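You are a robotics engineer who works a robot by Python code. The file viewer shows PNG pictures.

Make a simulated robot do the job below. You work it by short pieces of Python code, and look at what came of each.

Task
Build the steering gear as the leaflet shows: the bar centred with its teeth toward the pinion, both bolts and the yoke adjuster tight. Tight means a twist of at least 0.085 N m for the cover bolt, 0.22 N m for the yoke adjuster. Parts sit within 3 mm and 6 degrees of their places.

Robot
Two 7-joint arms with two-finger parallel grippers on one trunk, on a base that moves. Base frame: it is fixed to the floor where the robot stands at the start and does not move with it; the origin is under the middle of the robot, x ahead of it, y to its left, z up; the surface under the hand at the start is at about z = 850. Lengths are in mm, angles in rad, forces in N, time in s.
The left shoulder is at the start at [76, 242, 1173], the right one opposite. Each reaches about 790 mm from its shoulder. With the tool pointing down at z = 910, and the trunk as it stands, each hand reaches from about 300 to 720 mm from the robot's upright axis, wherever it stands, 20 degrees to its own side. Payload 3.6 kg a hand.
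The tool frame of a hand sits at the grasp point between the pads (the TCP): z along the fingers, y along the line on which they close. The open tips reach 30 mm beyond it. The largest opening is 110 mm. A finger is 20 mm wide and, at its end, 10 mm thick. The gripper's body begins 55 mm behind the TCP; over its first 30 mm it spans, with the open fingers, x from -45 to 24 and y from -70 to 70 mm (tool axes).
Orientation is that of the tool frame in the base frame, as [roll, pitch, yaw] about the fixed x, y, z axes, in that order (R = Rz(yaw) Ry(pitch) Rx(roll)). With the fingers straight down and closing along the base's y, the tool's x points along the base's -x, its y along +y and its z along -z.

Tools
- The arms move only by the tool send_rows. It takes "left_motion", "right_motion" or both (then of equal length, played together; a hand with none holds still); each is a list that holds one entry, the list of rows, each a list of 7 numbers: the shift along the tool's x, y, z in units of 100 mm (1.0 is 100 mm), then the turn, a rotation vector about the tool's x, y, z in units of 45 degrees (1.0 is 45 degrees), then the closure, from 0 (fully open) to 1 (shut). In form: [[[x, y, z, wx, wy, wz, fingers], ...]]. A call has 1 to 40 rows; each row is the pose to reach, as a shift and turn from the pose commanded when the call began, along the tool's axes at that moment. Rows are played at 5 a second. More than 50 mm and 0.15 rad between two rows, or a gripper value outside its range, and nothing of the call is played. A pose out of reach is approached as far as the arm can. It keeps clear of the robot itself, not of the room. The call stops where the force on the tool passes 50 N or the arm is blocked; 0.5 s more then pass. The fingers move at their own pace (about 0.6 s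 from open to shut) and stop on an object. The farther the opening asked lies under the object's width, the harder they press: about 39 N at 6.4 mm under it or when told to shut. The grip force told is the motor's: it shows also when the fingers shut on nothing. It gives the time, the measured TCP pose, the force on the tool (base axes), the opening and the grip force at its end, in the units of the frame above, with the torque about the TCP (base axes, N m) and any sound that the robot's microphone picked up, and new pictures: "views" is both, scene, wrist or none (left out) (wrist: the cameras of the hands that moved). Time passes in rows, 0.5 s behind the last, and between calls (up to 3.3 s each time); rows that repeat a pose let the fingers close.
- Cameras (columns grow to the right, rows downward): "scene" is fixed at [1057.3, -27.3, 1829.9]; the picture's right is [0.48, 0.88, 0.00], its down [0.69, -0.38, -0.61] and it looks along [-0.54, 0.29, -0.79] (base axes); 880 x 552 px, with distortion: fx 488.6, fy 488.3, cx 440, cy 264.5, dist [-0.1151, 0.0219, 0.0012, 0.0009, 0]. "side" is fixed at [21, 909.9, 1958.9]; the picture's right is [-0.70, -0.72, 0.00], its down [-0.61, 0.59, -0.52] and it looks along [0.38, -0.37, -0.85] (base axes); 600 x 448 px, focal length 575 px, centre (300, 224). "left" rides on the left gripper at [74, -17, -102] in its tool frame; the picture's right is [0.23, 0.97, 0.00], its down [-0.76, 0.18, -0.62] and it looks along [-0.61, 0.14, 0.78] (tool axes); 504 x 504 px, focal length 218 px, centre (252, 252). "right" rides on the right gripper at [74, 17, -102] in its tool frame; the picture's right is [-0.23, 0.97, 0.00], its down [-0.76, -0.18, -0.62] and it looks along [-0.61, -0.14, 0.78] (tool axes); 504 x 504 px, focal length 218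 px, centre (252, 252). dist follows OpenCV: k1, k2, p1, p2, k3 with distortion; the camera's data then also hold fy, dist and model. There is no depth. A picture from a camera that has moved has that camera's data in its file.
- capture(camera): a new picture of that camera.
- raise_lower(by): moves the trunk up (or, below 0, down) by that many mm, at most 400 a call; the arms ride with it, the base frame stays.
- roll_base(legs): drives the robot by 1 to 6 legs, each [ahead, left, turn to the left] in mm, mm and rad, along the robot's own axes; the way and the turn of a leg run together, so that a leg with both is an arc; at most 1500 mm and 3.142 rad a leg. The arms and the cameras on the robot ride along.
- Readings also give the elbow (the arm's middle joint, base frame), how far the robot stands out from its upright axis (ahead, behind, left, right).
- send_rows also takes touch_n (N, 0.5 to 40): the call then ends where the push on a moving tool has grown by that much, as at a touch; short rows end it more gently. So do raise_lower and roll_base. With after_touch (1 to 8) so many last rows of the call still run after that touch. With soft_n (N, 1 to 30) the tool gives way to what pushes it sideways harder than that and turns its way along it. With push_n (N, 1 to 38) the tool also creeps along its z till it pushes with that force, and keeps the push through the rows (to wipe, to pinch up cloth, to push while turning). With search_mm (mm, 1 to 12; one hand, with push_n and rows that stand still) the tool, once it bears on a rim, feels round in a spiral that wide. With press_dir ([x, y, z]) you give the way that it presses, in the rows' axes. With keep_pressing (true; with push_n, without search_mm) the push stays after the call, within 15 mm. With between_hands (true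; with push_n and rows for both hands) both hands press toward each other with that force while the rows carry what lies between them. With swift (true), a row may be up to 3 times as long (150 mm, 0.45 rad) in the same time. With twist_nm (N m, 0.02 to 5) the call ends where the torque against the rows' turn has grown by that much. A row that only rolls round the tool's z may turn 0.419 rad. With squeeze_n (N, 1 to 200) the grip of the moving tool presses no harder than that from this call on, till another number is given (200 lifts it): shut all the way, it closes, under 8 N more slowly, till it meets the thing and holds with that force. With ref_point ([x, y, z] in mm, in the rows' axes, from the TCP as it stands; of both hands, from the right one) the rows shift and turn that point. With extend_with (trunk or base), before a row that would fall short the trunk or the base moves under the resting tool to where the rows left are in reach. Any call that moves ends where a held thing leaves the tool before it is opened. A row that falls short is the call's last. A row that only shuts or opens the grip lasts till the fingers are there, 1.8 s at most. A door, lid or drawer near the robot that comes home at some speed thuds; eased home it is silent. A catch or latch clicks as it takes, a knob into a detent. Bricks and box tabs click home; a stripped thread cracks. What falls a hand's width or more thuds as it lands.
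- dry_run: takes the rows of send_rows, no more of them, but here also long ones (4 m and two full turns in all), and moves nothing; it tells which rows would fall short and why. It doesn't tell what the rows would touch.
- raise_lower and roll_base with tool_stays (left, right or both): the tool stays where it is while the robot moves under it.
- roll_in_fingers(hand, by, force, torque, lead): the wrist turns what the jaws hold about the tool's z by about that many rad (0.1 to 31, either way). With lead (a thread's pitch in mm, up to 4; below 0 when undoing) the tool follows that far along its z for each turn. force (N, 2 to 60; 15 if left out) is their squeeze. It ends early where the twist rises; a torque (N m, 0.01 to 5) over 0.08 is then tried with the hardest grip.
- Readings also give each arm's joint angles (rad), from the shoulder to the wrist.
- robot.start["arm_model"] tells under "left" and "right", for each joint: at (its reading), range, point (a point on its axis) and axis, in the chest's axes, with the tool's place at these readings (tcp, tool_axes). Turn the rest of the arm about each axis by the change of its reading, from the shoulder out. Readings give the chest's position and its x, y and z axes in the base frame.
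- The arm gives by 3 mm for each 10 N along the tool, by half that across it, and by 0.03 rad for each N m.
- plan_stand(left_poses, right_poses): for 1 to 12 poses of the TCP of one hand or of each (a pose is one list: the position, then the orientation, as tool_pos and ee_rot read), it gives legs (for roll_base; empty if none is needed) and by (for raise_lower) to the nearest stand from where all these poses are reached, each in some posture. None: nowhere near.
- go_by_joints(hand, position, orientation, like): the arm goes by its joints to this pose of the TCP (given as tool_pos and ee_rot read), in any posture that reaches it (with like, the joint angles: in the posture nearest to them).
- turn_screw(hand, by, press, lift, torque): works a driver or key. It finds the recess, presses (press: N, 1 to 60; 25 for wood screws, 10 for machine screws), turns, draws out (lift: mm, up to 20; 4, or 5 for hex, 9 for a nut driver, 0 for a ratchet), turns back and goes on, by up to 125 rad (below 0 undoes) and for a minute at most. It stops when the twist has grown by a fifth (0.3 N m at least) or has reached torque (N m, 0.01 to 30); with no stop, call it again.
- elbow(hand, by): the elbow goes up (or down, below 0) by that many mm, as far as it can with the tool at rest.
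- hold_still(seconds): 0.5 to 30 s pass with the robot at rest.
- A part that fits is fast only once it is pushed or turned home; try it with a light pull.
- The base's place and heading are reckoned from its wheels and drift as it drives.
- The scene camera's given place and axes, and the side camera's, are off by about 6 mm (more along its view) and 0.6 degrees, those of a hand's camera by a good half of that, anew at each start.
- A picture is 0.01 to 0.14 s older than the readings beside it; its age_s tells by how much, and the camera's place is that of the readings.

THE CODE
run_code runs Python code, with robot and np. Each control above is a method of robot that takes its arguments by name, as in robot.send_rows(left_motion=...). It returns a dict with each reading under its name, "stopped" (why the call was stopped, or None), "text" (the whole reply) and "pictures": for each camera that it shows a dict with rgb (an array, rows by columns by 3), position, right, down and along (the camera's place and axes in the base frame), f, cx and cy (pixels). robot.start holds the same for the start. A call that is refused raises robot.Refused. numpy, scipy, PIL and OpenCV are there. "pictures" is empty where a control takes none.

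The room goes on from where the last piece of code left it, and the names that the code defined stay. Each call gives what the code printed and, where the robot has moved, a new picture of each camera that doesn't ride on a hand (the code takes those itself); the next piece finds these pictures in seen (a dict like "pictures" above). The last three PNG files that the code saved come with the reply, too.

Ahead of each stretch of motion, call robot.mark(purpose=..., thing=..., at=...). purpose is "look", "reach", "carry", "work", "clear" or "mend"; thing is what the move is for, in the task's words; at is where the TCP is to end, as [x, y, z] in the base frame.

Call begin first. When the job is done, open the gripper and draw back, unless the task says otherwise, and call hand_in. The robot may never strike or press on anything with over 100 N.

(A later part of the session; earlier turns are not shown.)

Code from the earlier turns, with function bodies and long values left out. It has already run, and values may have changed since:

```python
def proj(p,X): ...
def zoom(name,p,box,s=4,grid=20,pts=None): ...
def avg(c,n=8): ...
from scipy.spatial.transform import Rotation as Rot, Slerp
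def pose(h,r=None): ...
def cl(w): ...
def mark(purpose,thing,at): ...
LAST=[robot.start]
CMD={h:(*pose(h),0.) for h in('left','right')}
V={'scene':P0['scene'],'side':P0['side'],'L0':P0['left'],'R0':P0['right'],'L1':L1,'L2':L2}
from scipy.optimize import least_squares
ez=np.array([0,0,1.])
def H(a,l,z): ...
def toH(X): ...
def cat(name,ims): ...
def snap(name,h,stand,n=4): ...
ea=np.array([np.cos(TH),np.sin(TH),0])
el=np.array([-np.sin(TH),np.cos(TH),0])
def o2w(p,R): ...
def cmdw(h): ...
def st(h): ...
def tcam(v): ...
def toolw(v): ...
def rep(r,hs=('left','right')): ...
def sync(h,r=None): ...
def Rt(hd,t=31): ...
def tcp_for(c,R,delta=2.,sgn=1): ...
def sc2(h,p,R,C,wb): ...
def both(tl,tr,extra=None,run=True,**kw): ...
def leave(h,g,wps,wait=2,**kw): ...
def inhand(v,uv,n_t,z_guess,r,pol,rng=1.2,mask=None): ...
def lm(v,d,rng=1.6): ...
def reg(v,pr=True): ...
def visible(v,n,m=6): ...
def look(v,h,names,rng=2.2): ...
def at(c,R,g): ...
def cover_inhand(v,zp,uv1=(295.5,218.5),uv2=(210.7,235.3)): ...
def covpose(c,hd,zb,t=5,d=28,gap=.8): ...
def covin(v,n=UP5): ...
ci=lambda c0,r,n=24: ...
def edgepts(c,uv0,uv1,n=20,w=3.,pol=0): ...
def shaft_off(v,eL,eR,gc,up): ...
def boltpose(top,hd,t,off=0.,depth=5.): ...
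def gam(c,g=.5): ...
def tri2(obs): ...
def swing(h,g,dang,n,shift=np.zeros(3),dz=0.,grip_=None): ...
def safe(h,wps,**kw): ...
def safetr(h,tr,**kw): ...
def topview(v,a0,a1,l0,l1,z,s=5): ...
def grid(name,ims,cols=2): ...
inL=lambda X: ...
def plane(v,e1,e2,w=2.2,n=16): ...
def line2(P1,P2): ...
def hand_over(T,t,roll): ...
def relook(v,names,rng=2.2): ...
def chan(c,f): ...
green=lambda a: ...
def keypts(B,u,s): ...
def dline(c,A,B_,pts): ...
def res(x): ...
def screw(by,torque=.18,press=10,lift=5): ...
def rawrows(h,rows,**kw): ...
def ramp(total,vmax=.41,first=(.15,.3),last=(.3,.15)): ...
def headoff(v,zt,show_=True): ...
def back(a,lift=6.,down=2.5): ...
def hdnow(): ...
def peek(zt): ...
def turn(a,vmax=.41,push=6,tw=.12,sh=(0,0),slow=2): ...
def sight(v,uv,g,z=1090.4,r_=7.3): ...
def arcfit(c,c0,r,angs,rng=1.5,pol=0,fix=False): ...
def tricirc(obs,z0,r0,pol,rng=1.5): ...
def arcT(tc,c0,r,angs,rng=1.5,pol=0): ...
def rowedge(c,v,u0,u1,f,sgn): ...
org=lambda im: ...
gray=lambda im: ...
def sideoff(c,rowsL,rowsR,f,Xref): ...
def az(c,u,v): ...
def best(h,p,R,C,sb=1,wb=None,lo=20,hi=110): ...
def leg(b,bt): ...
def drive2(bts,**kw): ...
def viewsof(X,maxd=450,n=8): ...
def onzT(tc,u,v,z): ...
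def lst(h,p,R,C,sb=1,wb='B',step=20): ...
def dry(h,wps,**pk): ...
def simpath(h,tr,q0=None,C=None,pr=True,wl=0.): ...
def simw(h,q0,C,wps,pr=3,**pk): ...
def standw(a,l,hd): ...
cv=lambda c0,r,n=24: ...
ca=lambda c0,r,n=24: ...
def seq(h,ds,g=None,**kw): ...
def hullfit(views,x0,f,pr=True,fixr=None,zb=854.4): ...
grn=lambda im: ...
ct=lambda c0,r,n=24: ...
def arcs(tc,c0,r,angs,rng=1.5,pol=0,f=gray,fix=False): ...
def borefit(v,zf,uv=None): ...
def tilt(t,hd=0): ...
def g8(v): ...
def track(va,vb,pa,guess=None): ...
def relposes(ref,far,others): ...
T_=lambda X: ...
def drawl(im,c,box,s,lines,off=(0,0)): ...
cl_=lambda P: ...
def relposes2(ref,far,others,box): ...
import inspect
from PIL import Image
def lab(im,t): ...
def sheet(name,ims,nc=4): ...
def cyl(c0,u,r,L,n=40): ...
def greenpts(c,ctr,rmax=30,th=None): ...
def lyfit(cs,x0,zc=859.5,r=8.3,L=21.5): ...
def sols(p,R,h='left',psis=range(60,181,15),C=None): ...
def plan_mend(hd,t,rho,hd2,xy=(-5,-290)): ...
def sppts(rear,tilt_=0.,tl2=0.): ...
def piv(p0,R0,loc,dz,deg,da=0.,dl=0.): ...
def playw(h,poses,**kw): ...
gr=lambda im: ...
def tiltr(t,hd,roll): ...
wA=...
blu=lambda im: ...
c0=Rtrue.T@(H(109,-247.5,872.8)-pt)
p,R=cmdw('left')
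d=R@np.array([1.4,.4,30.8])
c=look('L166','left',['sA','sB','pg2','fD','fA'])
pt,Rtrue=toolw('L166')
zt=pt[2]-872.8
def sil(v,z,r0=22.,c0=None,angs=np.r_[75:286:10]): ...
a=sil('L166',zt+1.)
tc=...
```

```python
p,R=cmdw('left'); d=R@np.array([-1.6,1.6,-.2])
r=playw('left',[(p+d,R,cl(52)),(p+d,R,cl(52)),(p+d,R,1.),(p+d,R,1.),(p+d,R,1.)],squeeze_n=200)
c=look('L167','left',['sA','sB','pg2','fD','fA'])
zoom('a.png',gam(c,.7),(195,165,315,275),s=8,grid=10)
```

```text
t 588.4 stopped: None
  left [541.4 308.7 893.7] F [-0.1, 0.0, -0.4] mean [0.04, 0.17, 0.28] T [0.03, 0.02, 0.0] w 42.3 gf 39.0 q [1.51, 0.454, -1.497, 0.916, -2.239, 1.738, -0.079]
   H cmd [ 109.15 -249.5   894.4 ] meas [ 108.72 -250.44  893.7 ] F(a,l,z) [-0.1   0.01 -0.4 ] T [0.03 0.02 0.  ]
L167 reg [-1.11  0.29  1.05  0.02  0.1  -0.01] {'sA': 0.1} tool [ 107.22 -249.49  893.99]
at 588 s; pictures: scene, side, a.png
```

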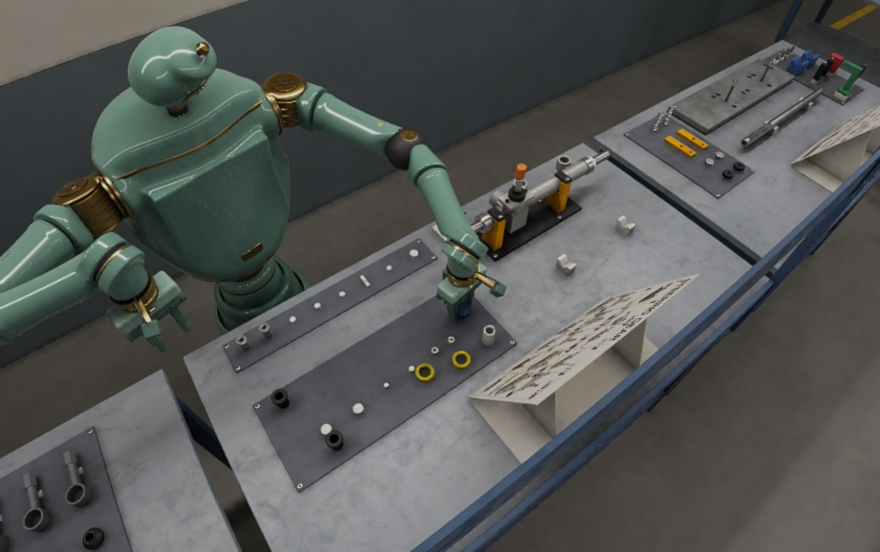

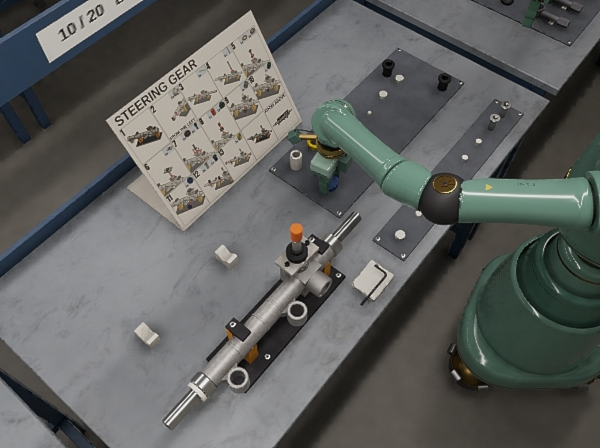

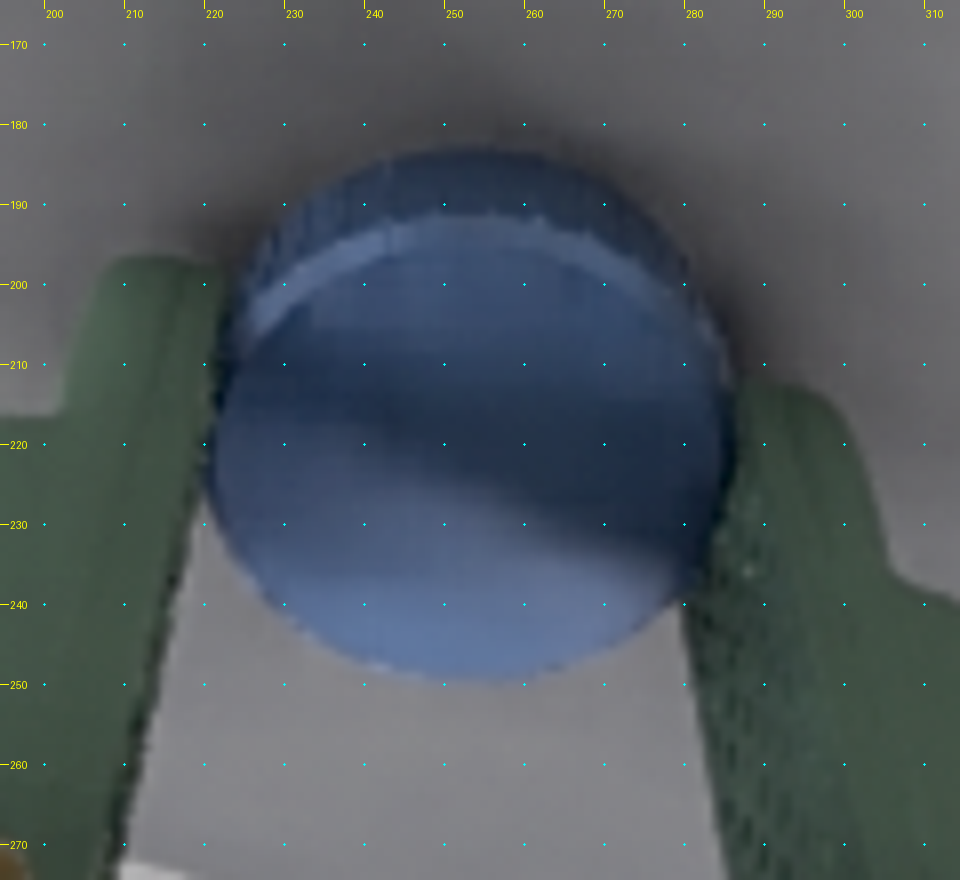

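```python
p,R=cmdw('left'); g=1.
wB=[(p+30*ez,R,g),(H(40,-255,1010),tiltr(22,-3,-130),g),(H(-105,-130,1025),tiltr(70,-10,-185),g),(H(-146,-15,958),tiltr(90,0,-212),g),(H(-122,0.4,944.4),tiltr(90,0,-212),g)]
d_=dry('left',wB,v=33,w=.125,blend=20); print(d_)
if 'every row' in d_[1]:
    mark('carry','yoke adjuster',H(-107,0.4,944.4))
    r=safe('left',wB,v=33,w=.125,blend=20)
    snap('L168','left',5)
    Image.fromarray(V['L168']['rgb']).resize((1008,1008),Image.LANCZOS).save('b.png')
    zoom('a.png',gam(V['L168'],.7),(195,145,315,265),s=8,grid=10)
```

```text
(24, 'every row is in reach')
t 593.6 stopped: None
  left [288.5 537.4 944. ] F [-0.2, 0.2, -0.9] mean None T [0.01, 0.06, -0.02] w 42.3 gf 39.3 q [1.887, 1.658, -2.581, 1.658, -1.588, -0.979, 2.499]
   H cmd [-122.     0.4  944.4] meas [-120.67    1.83  944.  ] F(a,l,z) [-0.17  0.22 -0.9 ] T [ 0.02  0.06 -0.02]
at 594 s; pictures: scene, side, b.png, a.png
```

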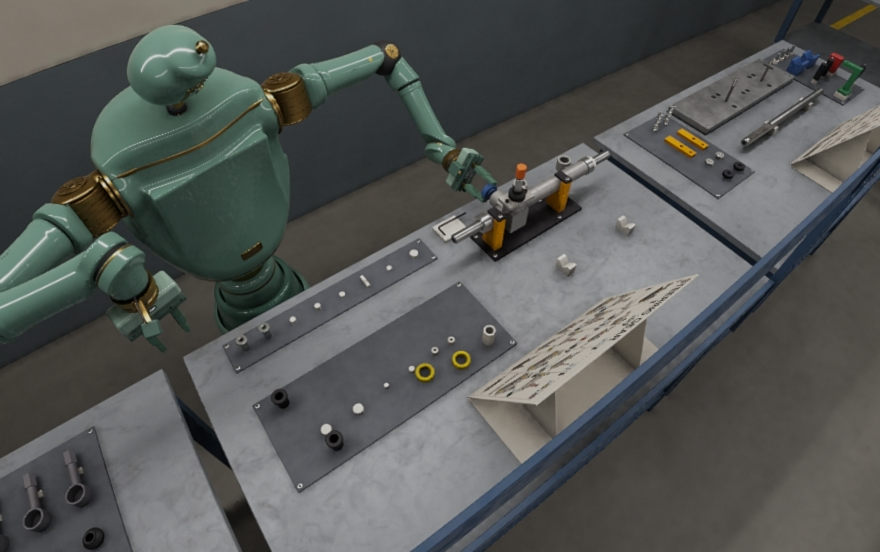

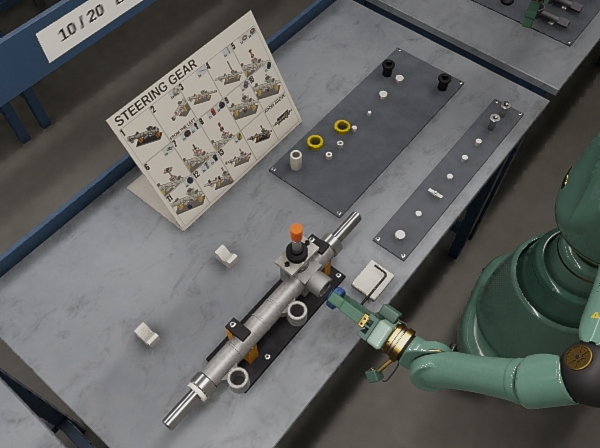

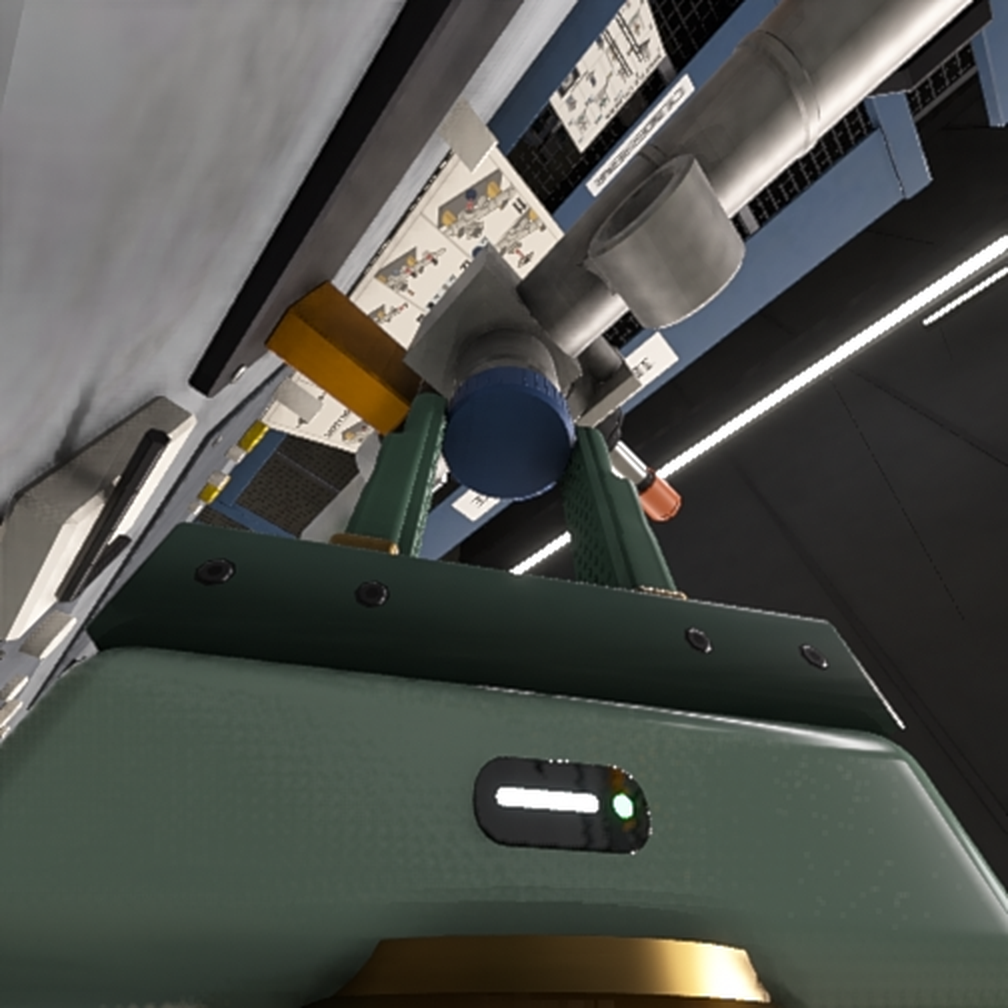

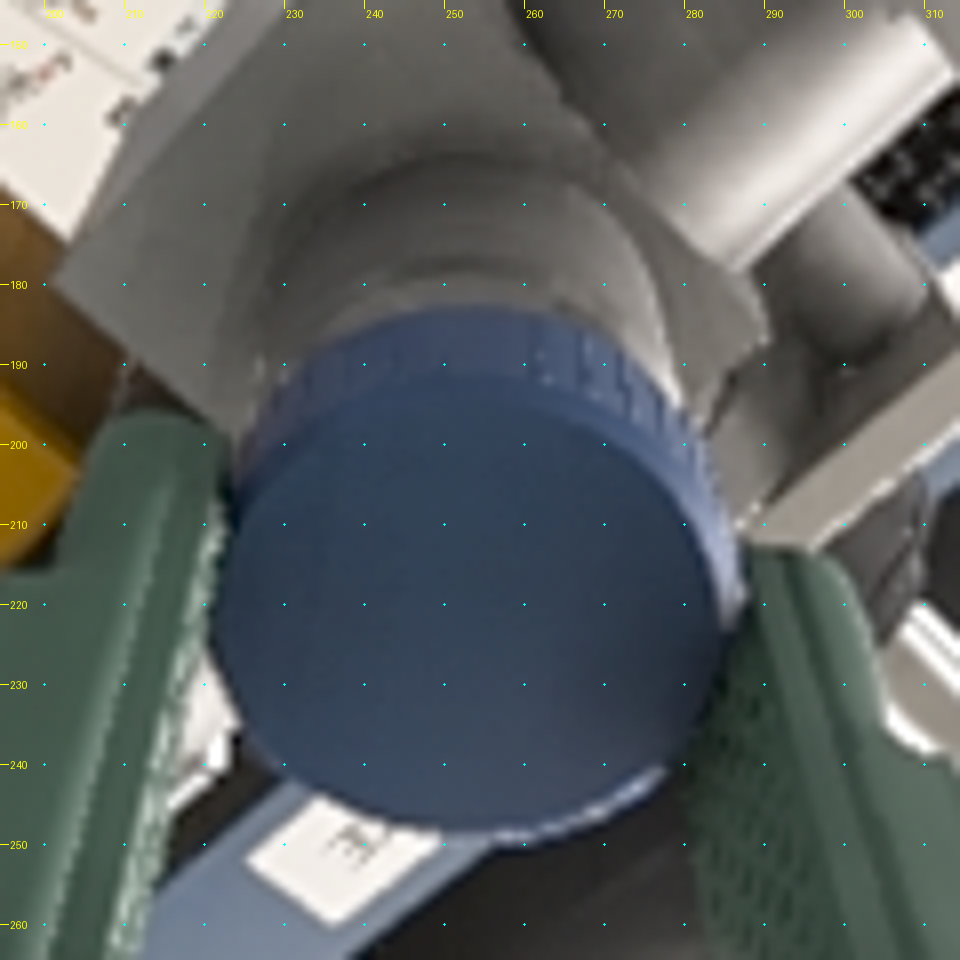

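```python
def ringT(c0,r,a0=-80,a1=80,n=25): return np.array([np.array(c0)+r*np.array([np.cos(t),np.sin(t),0]) for t in np.radians(np.linspace(a0,a1,n))])
# boss model from the open view L164
print(borefit('L164',64.2,(251,198)))
tc=tcam('L164'); c0=borefit('L164',64.2,(251,198))[0]
for dz in (1.2,): print('chamfer',arcs(tc,c0+[0,0,dz],21.3,np.r_[-80:10:6],1.,-1))
for dz in (28,30,32,34): print(dz,arcs(tc,c0+[0,0,dz],21.4,np.r_[-60:50:6],2.,0))
```

```text
(array([-1.82,  0.52, 64.2 ]), np.float64(18.88), np.float64(0.33))
chamfer (array([-4.25,  1.97, 65.4 ]), np.float64(23.37), np.float64(0.18))
28 (array([-1.12,  0.01, 92.2 ]), np.float64(20.69), np.float64(0.22))
30 (array([-1.28, -0.09, 94.2 ]), np.float64(20.27), np.float64(0.36))
32 (array([-2.18,  0.17, 96.2 ]), np.float64(20.61), np.float64(0.32))
34 (array([-2.84,  0.66, 98.2 ]), np.float64(20.93), np.float64(1.26))
at 594 s; pictures: none, as the robot has not moved
```

```python
p,R=cmdw('left'); d=R@np.array([-1.2,.2,0])
rows=[(p+d*min(1,s/5)+s*ea,R,1.) for s in (3,7,10,12,13.5,15,16.5,18,19.5,21)]
r=playw('left',rows,touch_n=4)
print('heard' in r['text'])
snap('L169','left',5)
sd=avg('side',6)
cat('a.png',[zoom(None,gam(V['L169'],.7),(205,155,305,255),s=8,grid=10),zoom(None,gam(sd,.7),(300,262,350,312),s=16,grid=0)])
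```

```text
t 595.6 stopped: stopped in row 7 (left hand): the force on the tool changed by as much as was asked; the commanded pose now lies on the row's line, as far along as the tool got
  left [302.5 536.3 944.2] F [-0.9, 0.3, -1.2] mean None T [-0.02, 0.02, -0.01] w 42.3 gf 38.8 q [1.873, 1.606, -2.576, 1.641, -1.531, -0.99, 2.485]
   H cmd [-107.06   -0.4   944.31] meas [-106.84   -0.63  944.2 ] F(a,l,z) [-0.86  0.41 -1.2 ] T [-0.02  0.02 -0.01]
False
at 596 s; pictures: scene, side, a.png
```

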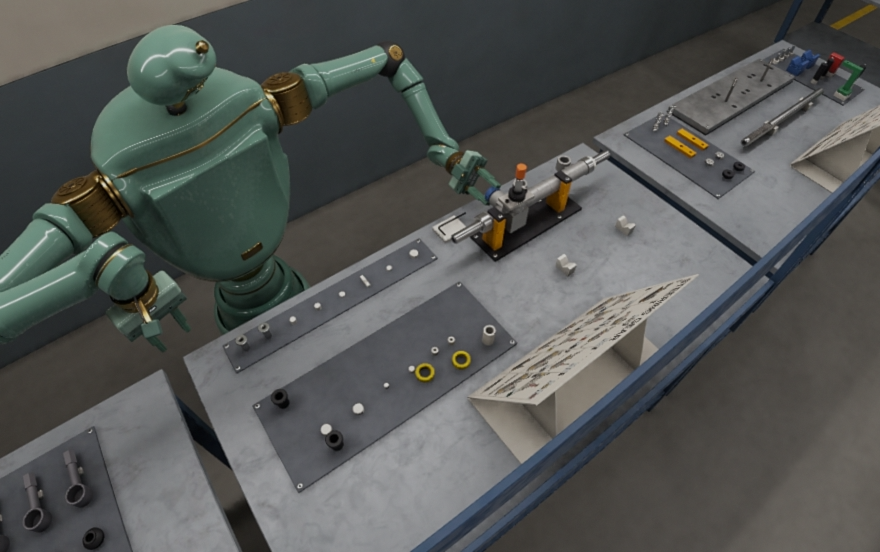

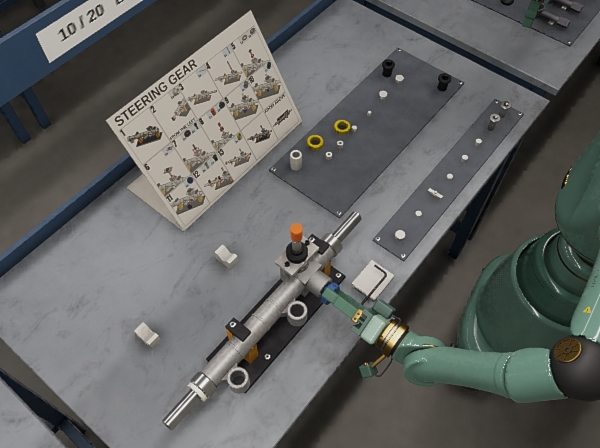

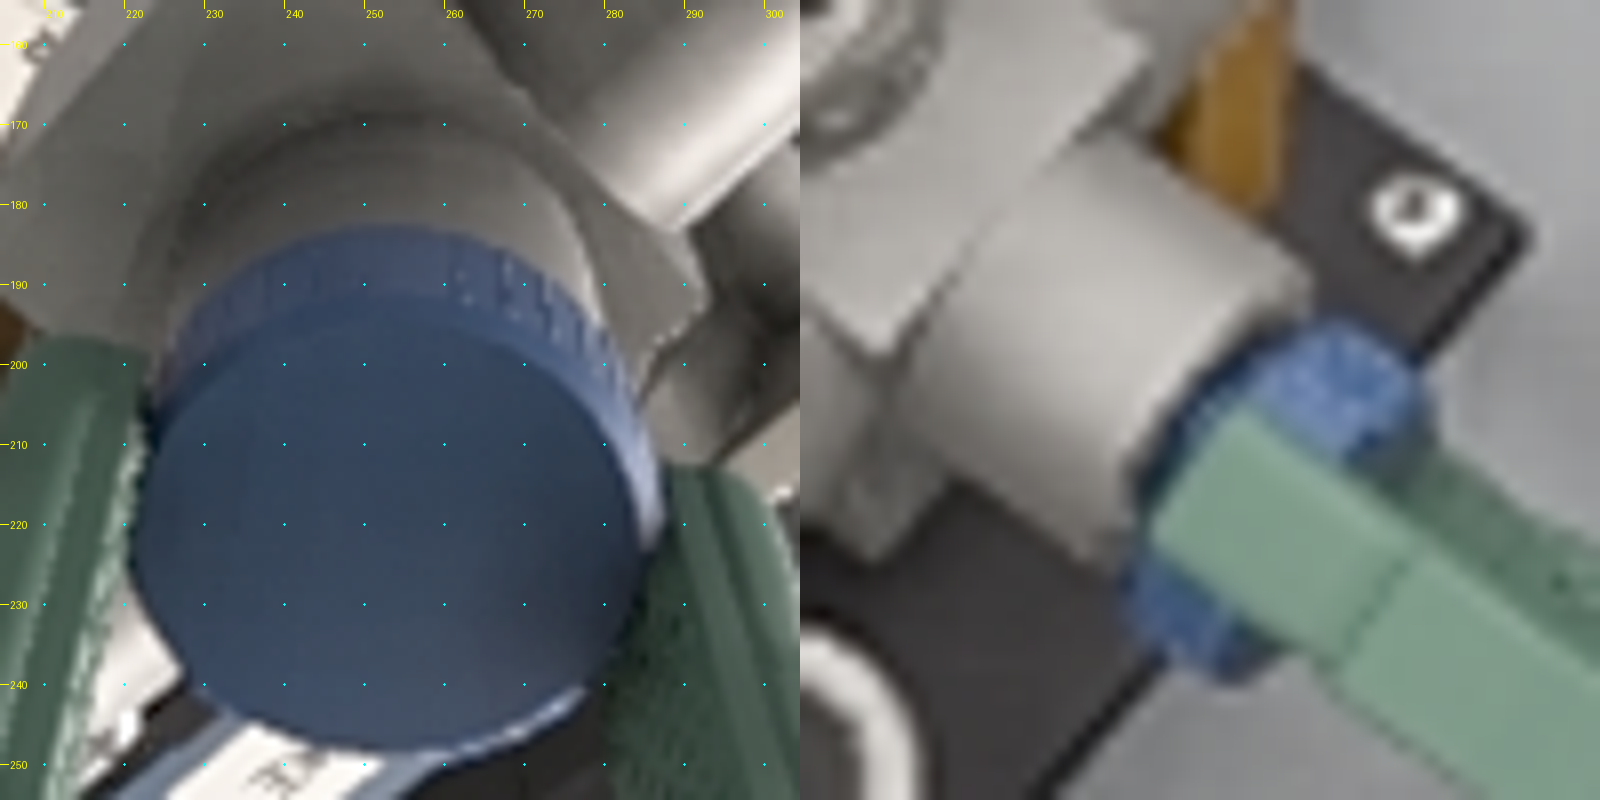

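```python
mark('work','yoke adjuster',H(-103,-.5,944.4))
a0=toH(o2w(*pose('left'))[0])
rr=ramp(2.6,vmax=.35)
r=rawrows('left',[(-.6,.1,0,0)]+[(-.6,.1,0,w) for w in rr],push_n=4,twist_nm=.3)
print(r['text'][:300]); print('heard' in r['text'])
snap('L170','left',5); sd=avg('side',6)
cat('a.png',[zoom(None,gam(V['L170'],.7),(205,155,305,255),s=8,grid=10),zoom(None,gam(sd,.7),(300,262,350,312),s=16,grid=0)])
```

```text
t 598.1 stopped: None
  left [302.9 538.7 943.4] F [-3.7, 1.1, -4.2] mean None T [-0.06, -0.06, 0.23] w 42.3 gf 38.4 q [1.66, 1.592, -2.377, 1.642, -1.497, -1.005, -0.133]
   H cmd [-104.54    0.37  943.96] meas [-106.21    1.72  943.4 ] F(a,l,z) [-3.54  1.54 -4.2 ] T [-0.07 -0.05  0.23]
time_s: 598.1
left_tool_pos: [302.9, 538.7, 943.4]
left_ee_rot: [-1.578, -1.097, -1.461]
left_force: [-3.7, 1.1, -4.2]
left_torque: [-0.06, -0.06, 0.23]
left_width: 42.3
left_finger_force: 38.4
left_joint angles: [1.66, 1.592, -2.377, 1.642, -1.497, -1.005, -0.133]
left_elbow: [-63.2, 457.4, 1165.6]
False
at 598 s; pictures: scene, side, a.png
```

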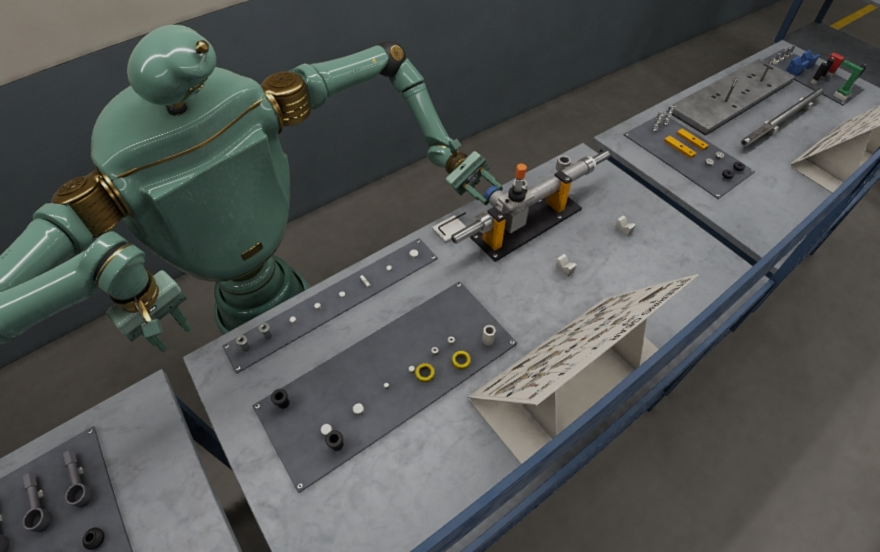

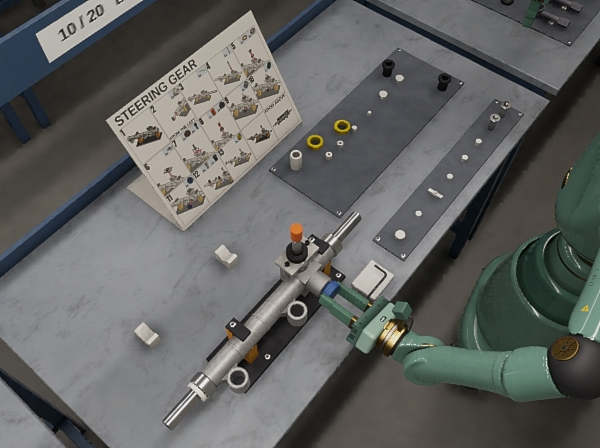

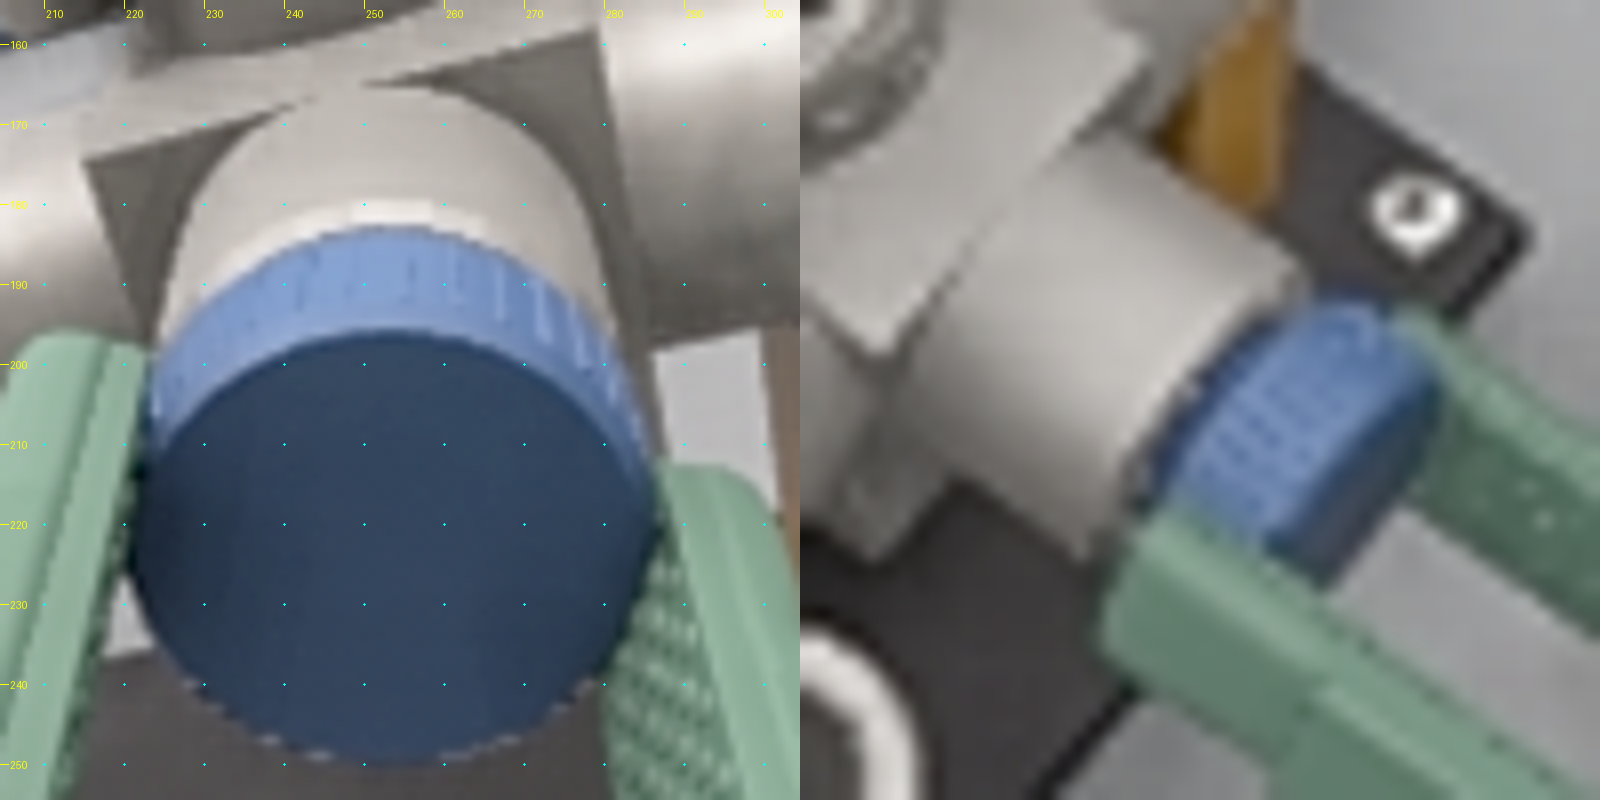

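```python
for v,zf in (('L133',31.5),('L156',33.5),('L155',43.4),('L162',24.9),('L168',52.5),('L169',38.5),('L170',38.)):
    tc=tcam(v); out=[]
    for dz,angs in ((31,np.r_[-75:-25:4,0:45:4]),):
        c0=np.array([0,0,zf+dz]); a=arcs(tc,c0,21.2,angs,2.5,0,fix=True); a=arcs(tc,a[0],21.2,angs,1.,0,fix=True); out.append(a)
    print(v,out)
ims=[]
for v,zf in (('L133',31.5),('L169',38.5),('L170',38.)):
    tc=tcam(v); pts=np.vstack([ringT((0,0,zf+31),21.2,-100,80),ringT((0,0,zf+1.2),21.2,-100,80)])
    ims.append(zoom(None,gam(V[v],.7),(215,155,295,215),s=7,grid=0,pts=proj(tc,pts)))
cat('a.png',ims)
```

```text
L133 [(array([ 0.01, -0.58, 62.5 ]), np.float64(21.2), np.float64(0.24))]
L156 [(array([ 1.72, -1.54, 64.5 ]), np.float64(21.2), np.float64(0.24))]
L155 [(array([ 1.77, -1.73, 74.4 ]), np.float64(21.2), np.float64(0.22))]
L162 [(array([ 0.43, -1.6 , 55.9 ]), np.float64(21.2), np.float64(0.28))]
L168 [(array([ 0.62, -1.65, 83.5 ]), np.float64(21.2), np.float64(0.59))]
L169 [(array([ 0.87, -1.49, 69.5 ]), np.float64(21.2), np.float64(0.57))]
L170 [(array([ 2.26,  0.2 , 69.  ]), np.float64(21.2), np.float64(0.34))]
at 598 s; pictures: a.png
```

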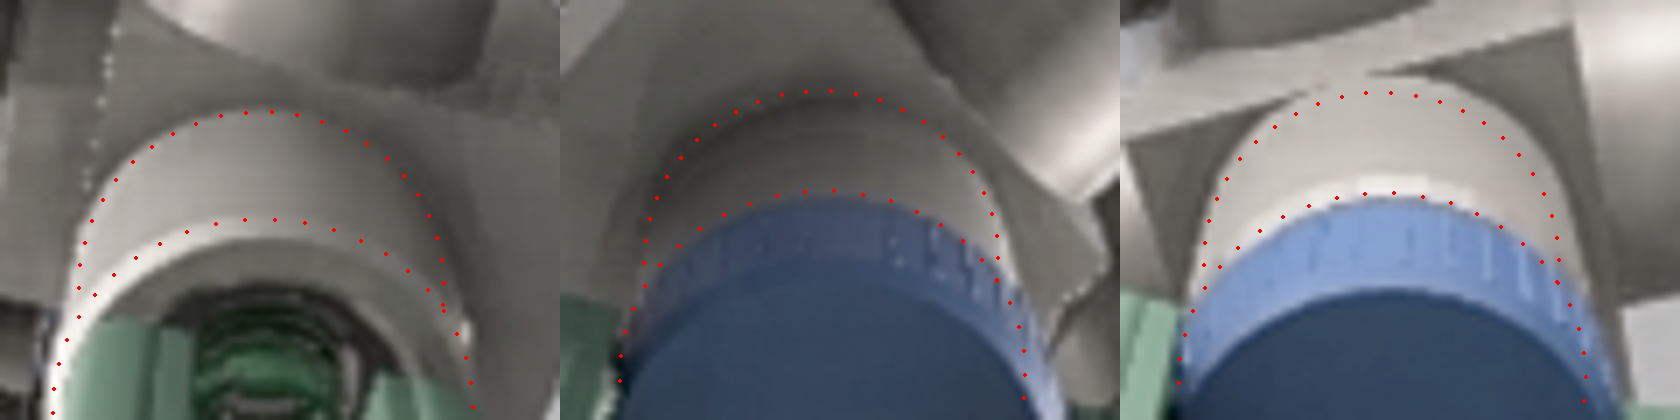

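```python
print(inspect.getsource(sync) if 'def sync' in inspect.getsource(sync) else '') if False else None
p,R=cmdw('left'); sh=R.T@(.5*el-.7*ez); print(sh)
rr=ramp(2.6,vmax=.35)
try:
    r=rawrows('left',[(sh[0],sh[1],0,w) for w in rr],push_n=4,twist_nm=.35,ref_point=[1.5,.5,0])
except robot.Refused as e: print('refused',e)
print('heard' in r['text'])
snap('L171','left',5); sd=avg('side',6)
cat('a.png',[zoom(None,gam(V['L171'],.7),(205,155,305,255),s=8,grid=10),zoom(None,gam(sd,.7),(300,262,350,312),s=16,grid=0)])
```

```text
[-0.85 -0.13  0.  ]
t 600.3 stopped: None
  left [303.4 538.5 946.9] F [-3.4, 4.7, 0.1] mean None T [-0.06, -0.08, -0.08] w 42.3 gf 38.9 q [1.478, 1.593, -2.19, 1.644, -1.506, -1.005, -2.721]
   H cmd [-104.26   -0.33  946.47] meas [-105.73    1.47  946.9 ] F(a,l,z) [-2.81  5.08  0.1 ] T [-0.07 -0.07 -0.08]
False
at 600 s; pictures: scene, side, a.png
```

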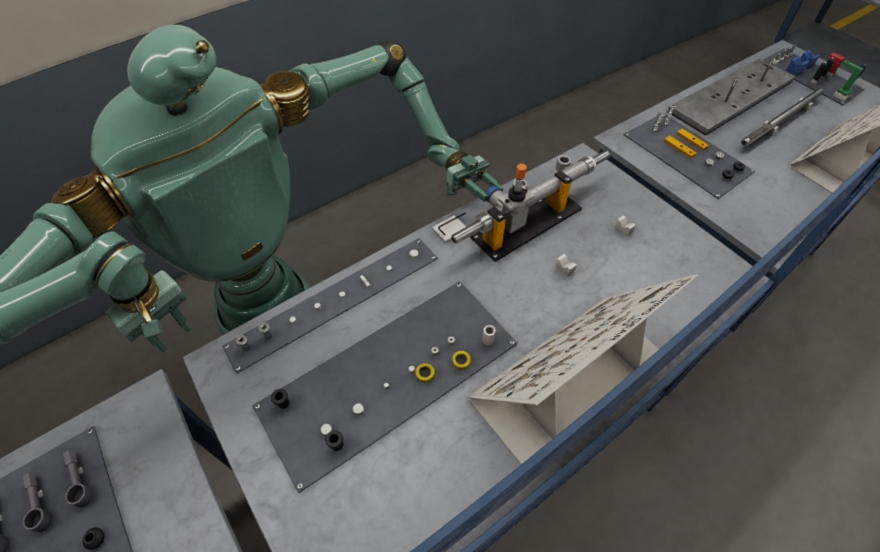

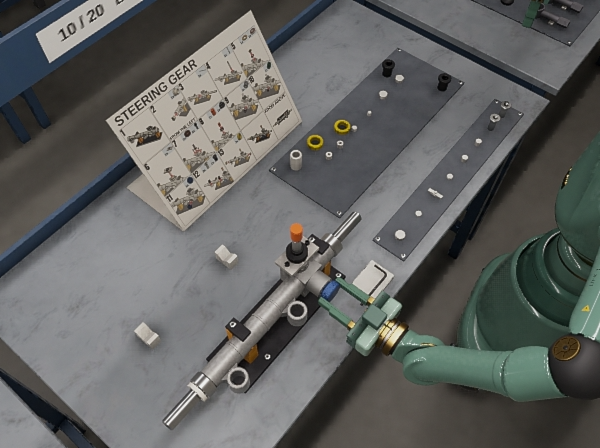

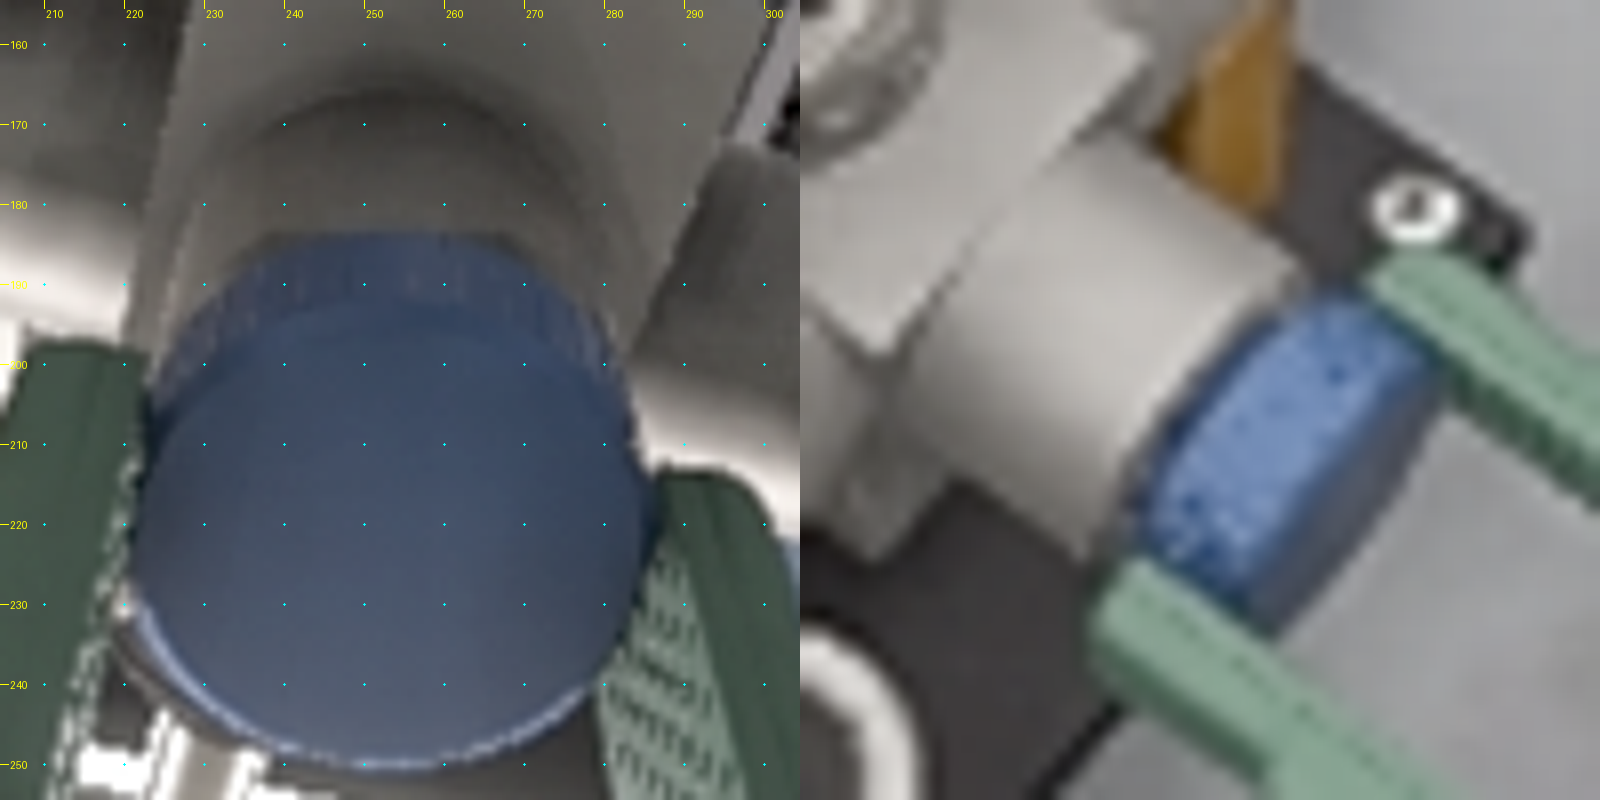

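```python
r=seq('left',[(-1.2,.5,0),(-2.2,.6,0),(-2.2,.6,0),(-2.2,.6,0)])
```

```text
t 601.1 stopped: None
  left [303.3 538.5 946.9] F [1.1, 4.7, 1.2] mean [0.65, 4.77, 0.49] T [0.0, -0.05, -0.03] w 42.3 gf 38.4 q [1.477, 1.597, -2.189, 1.646, -1.508, -1.005, -2.719]
   H cmd [-106.46    0.27  946.47] meas [-105.83    1.48  946.9 ] F(a,l,z) [1.66 4.53 1.2 ] T [-0.01 -0.05 -0.03]
at 601 s; pictures: scene, side
```

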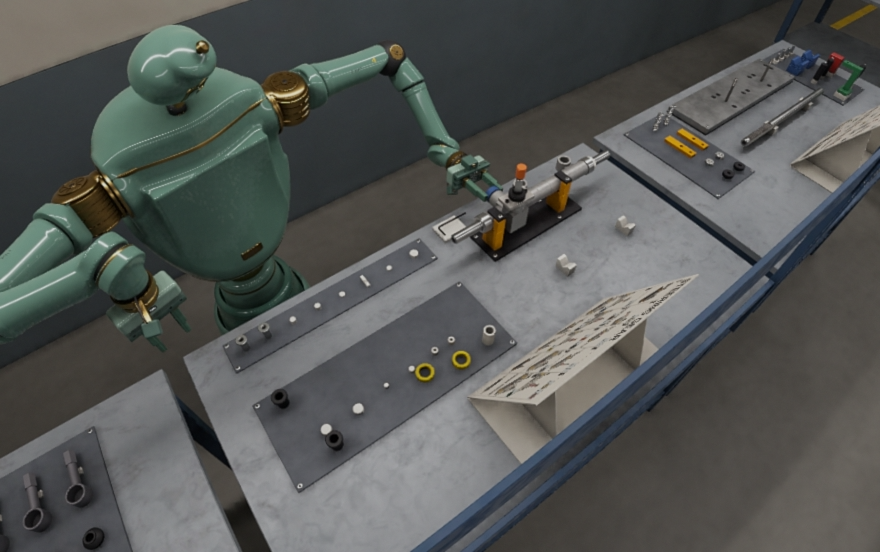

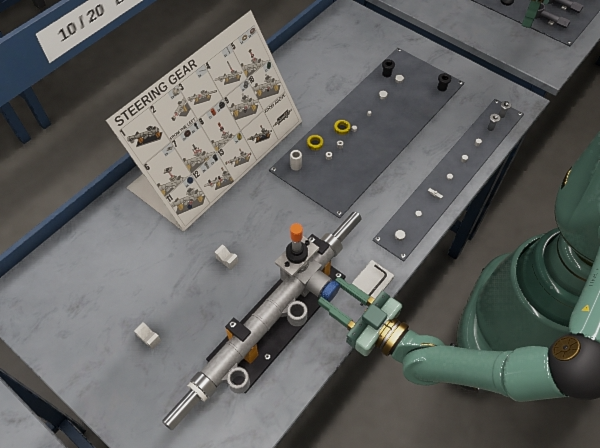

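```python
def rrows(h,rows,**kw):
    """rows: (dx,dy,dz mm, roll rad, closure) in the tool's axes"""
    p,R,g=CMD[h]; rr=[[float(x/100),float(y/100),float(z/100),0.,0.,float(w/(np.pi/4)),float(g_)] for x,y,z,w,g_ in rows]
    r=robot.send_rows(**{h+'_motion':[rr]},views='none',**kw); LAST[0]=r
    x,y,z,w,g=rows[-1]; CMD[h]=(p+R@np.array([x,y,z]),R@Rot.from_rotvec([0,0,w]).as_matrix(),g)
    if r['stopped'] or 'push_n' in kw or 'out of reach' in r['text']: sync(h,r)
    rep(r,[h]); st(h); return r
def rewind(ang_,target=None,sq=9,w_=54):
    p,R=cmdw('left'); d=np.zeros(3) if target is None else R.T@(target-p); o_=cl(w_)
    rows=[(0,0,0,0,o_),(*d,0,o_)]+[(*d,w,o_) for w in ramp(-ang_)]+[(*d,-ang_,1.)]*2
    return rrows('left',rows,squeeze_n=sq)
p,R=cmdw('left'); print('axis',R[:,2]@np.c_[ea,el,ez])
r=rewind(5.3,H(-106.8,1.0,944.8))
snap('L172','left',5)
cat('a.png',[zoom(None,gam(V[v],.7),(205,155,305,255),s=8,grid=10) for v in ('L169','L172')])
```

```text
axis [ 1. -0. -0.]
t 608.0 stopped: None
  left [302.1 535.2 945.8] F [-2.8, 0.7, -0.4] mean [-1.11, -0.54, -0.02] T [-0.06, 0.04, -0.03] w 43.2 gf 10.1 q [1.162, 1.592, -1.89, 1.646, -1.489, -1.021, 2.583]
   H cmd [-106.8    1.   944.8] meas [-107.35   -1.68  945.8 ] F(a,l,z) [-2.69  1.03 -0.4 ] T [-0.05  0.05 -0.03]
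at 608 s; pictures: scene, side, a.png
```

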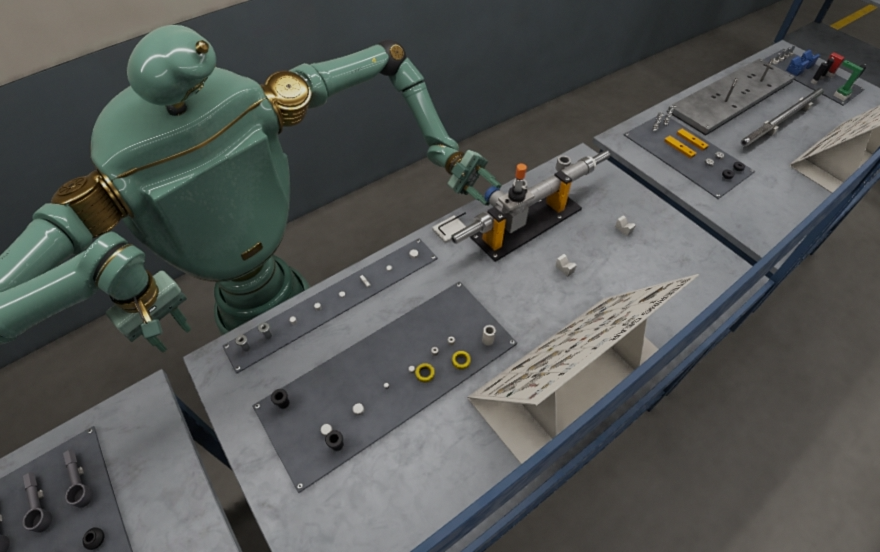

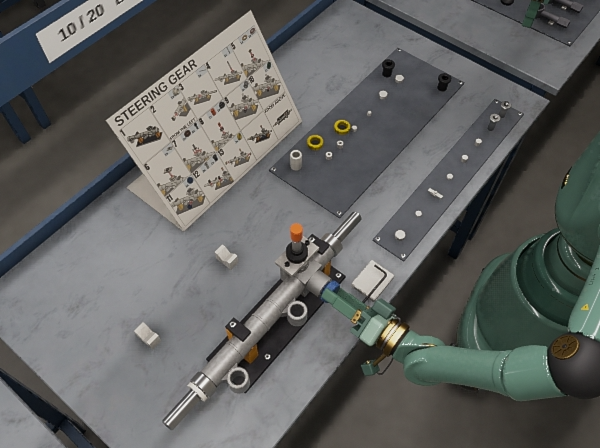

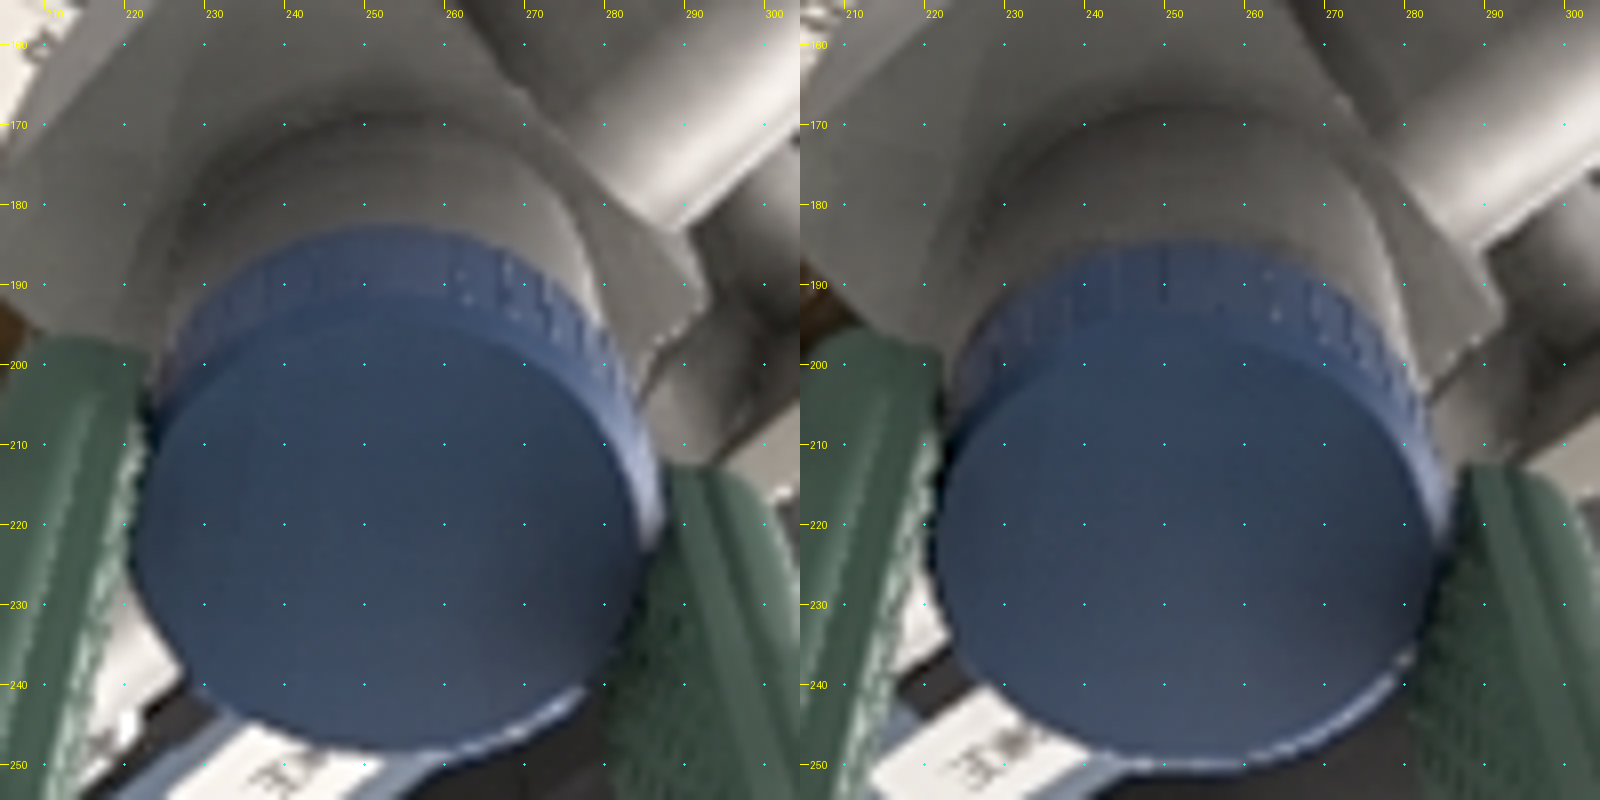

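```python
def stroke(a_=5.3,**kw):
    r=rrows('left',[(0,0,0,w,1.) for w in ramp(a_,vmax=.38)],**kw); print('heard' in r['text'], r['text'][r['text'].find('heard'):][:60] if 'heard' in r['text'] else ''); return r
r=stroke(push_n=3,twist_nm=.16)
snap('L173','left',5); sd=avg('side',6)
cat('a.png',[zoom(None,gam(V['L173'],.7),(205,155,305,255),s=8,grid=10),zoom(None,gam(sd,.7),(300,262,350,312),s=16,grid=0)])
```

```text
t 611.5 stopped: None
  left [304.4 536.7 944.6] F [-3.8, 1.6, 0.2] mean None T [-0.02, 0.15, -0.03] w 43.2 gf 10.2 q [0.913, 1.59, -1.637, 1.648, -1.485, -1.009, -2.731]
   H cmd [-103.39   -0.9   944.92] meas [-104.91   -0.42  944.6 ] F(a,l,z) [-3.58  2.05  0.2 ] T [-0.    0.15 -0.03]
False
at 612 s; pictures: scene, side, a.png
```

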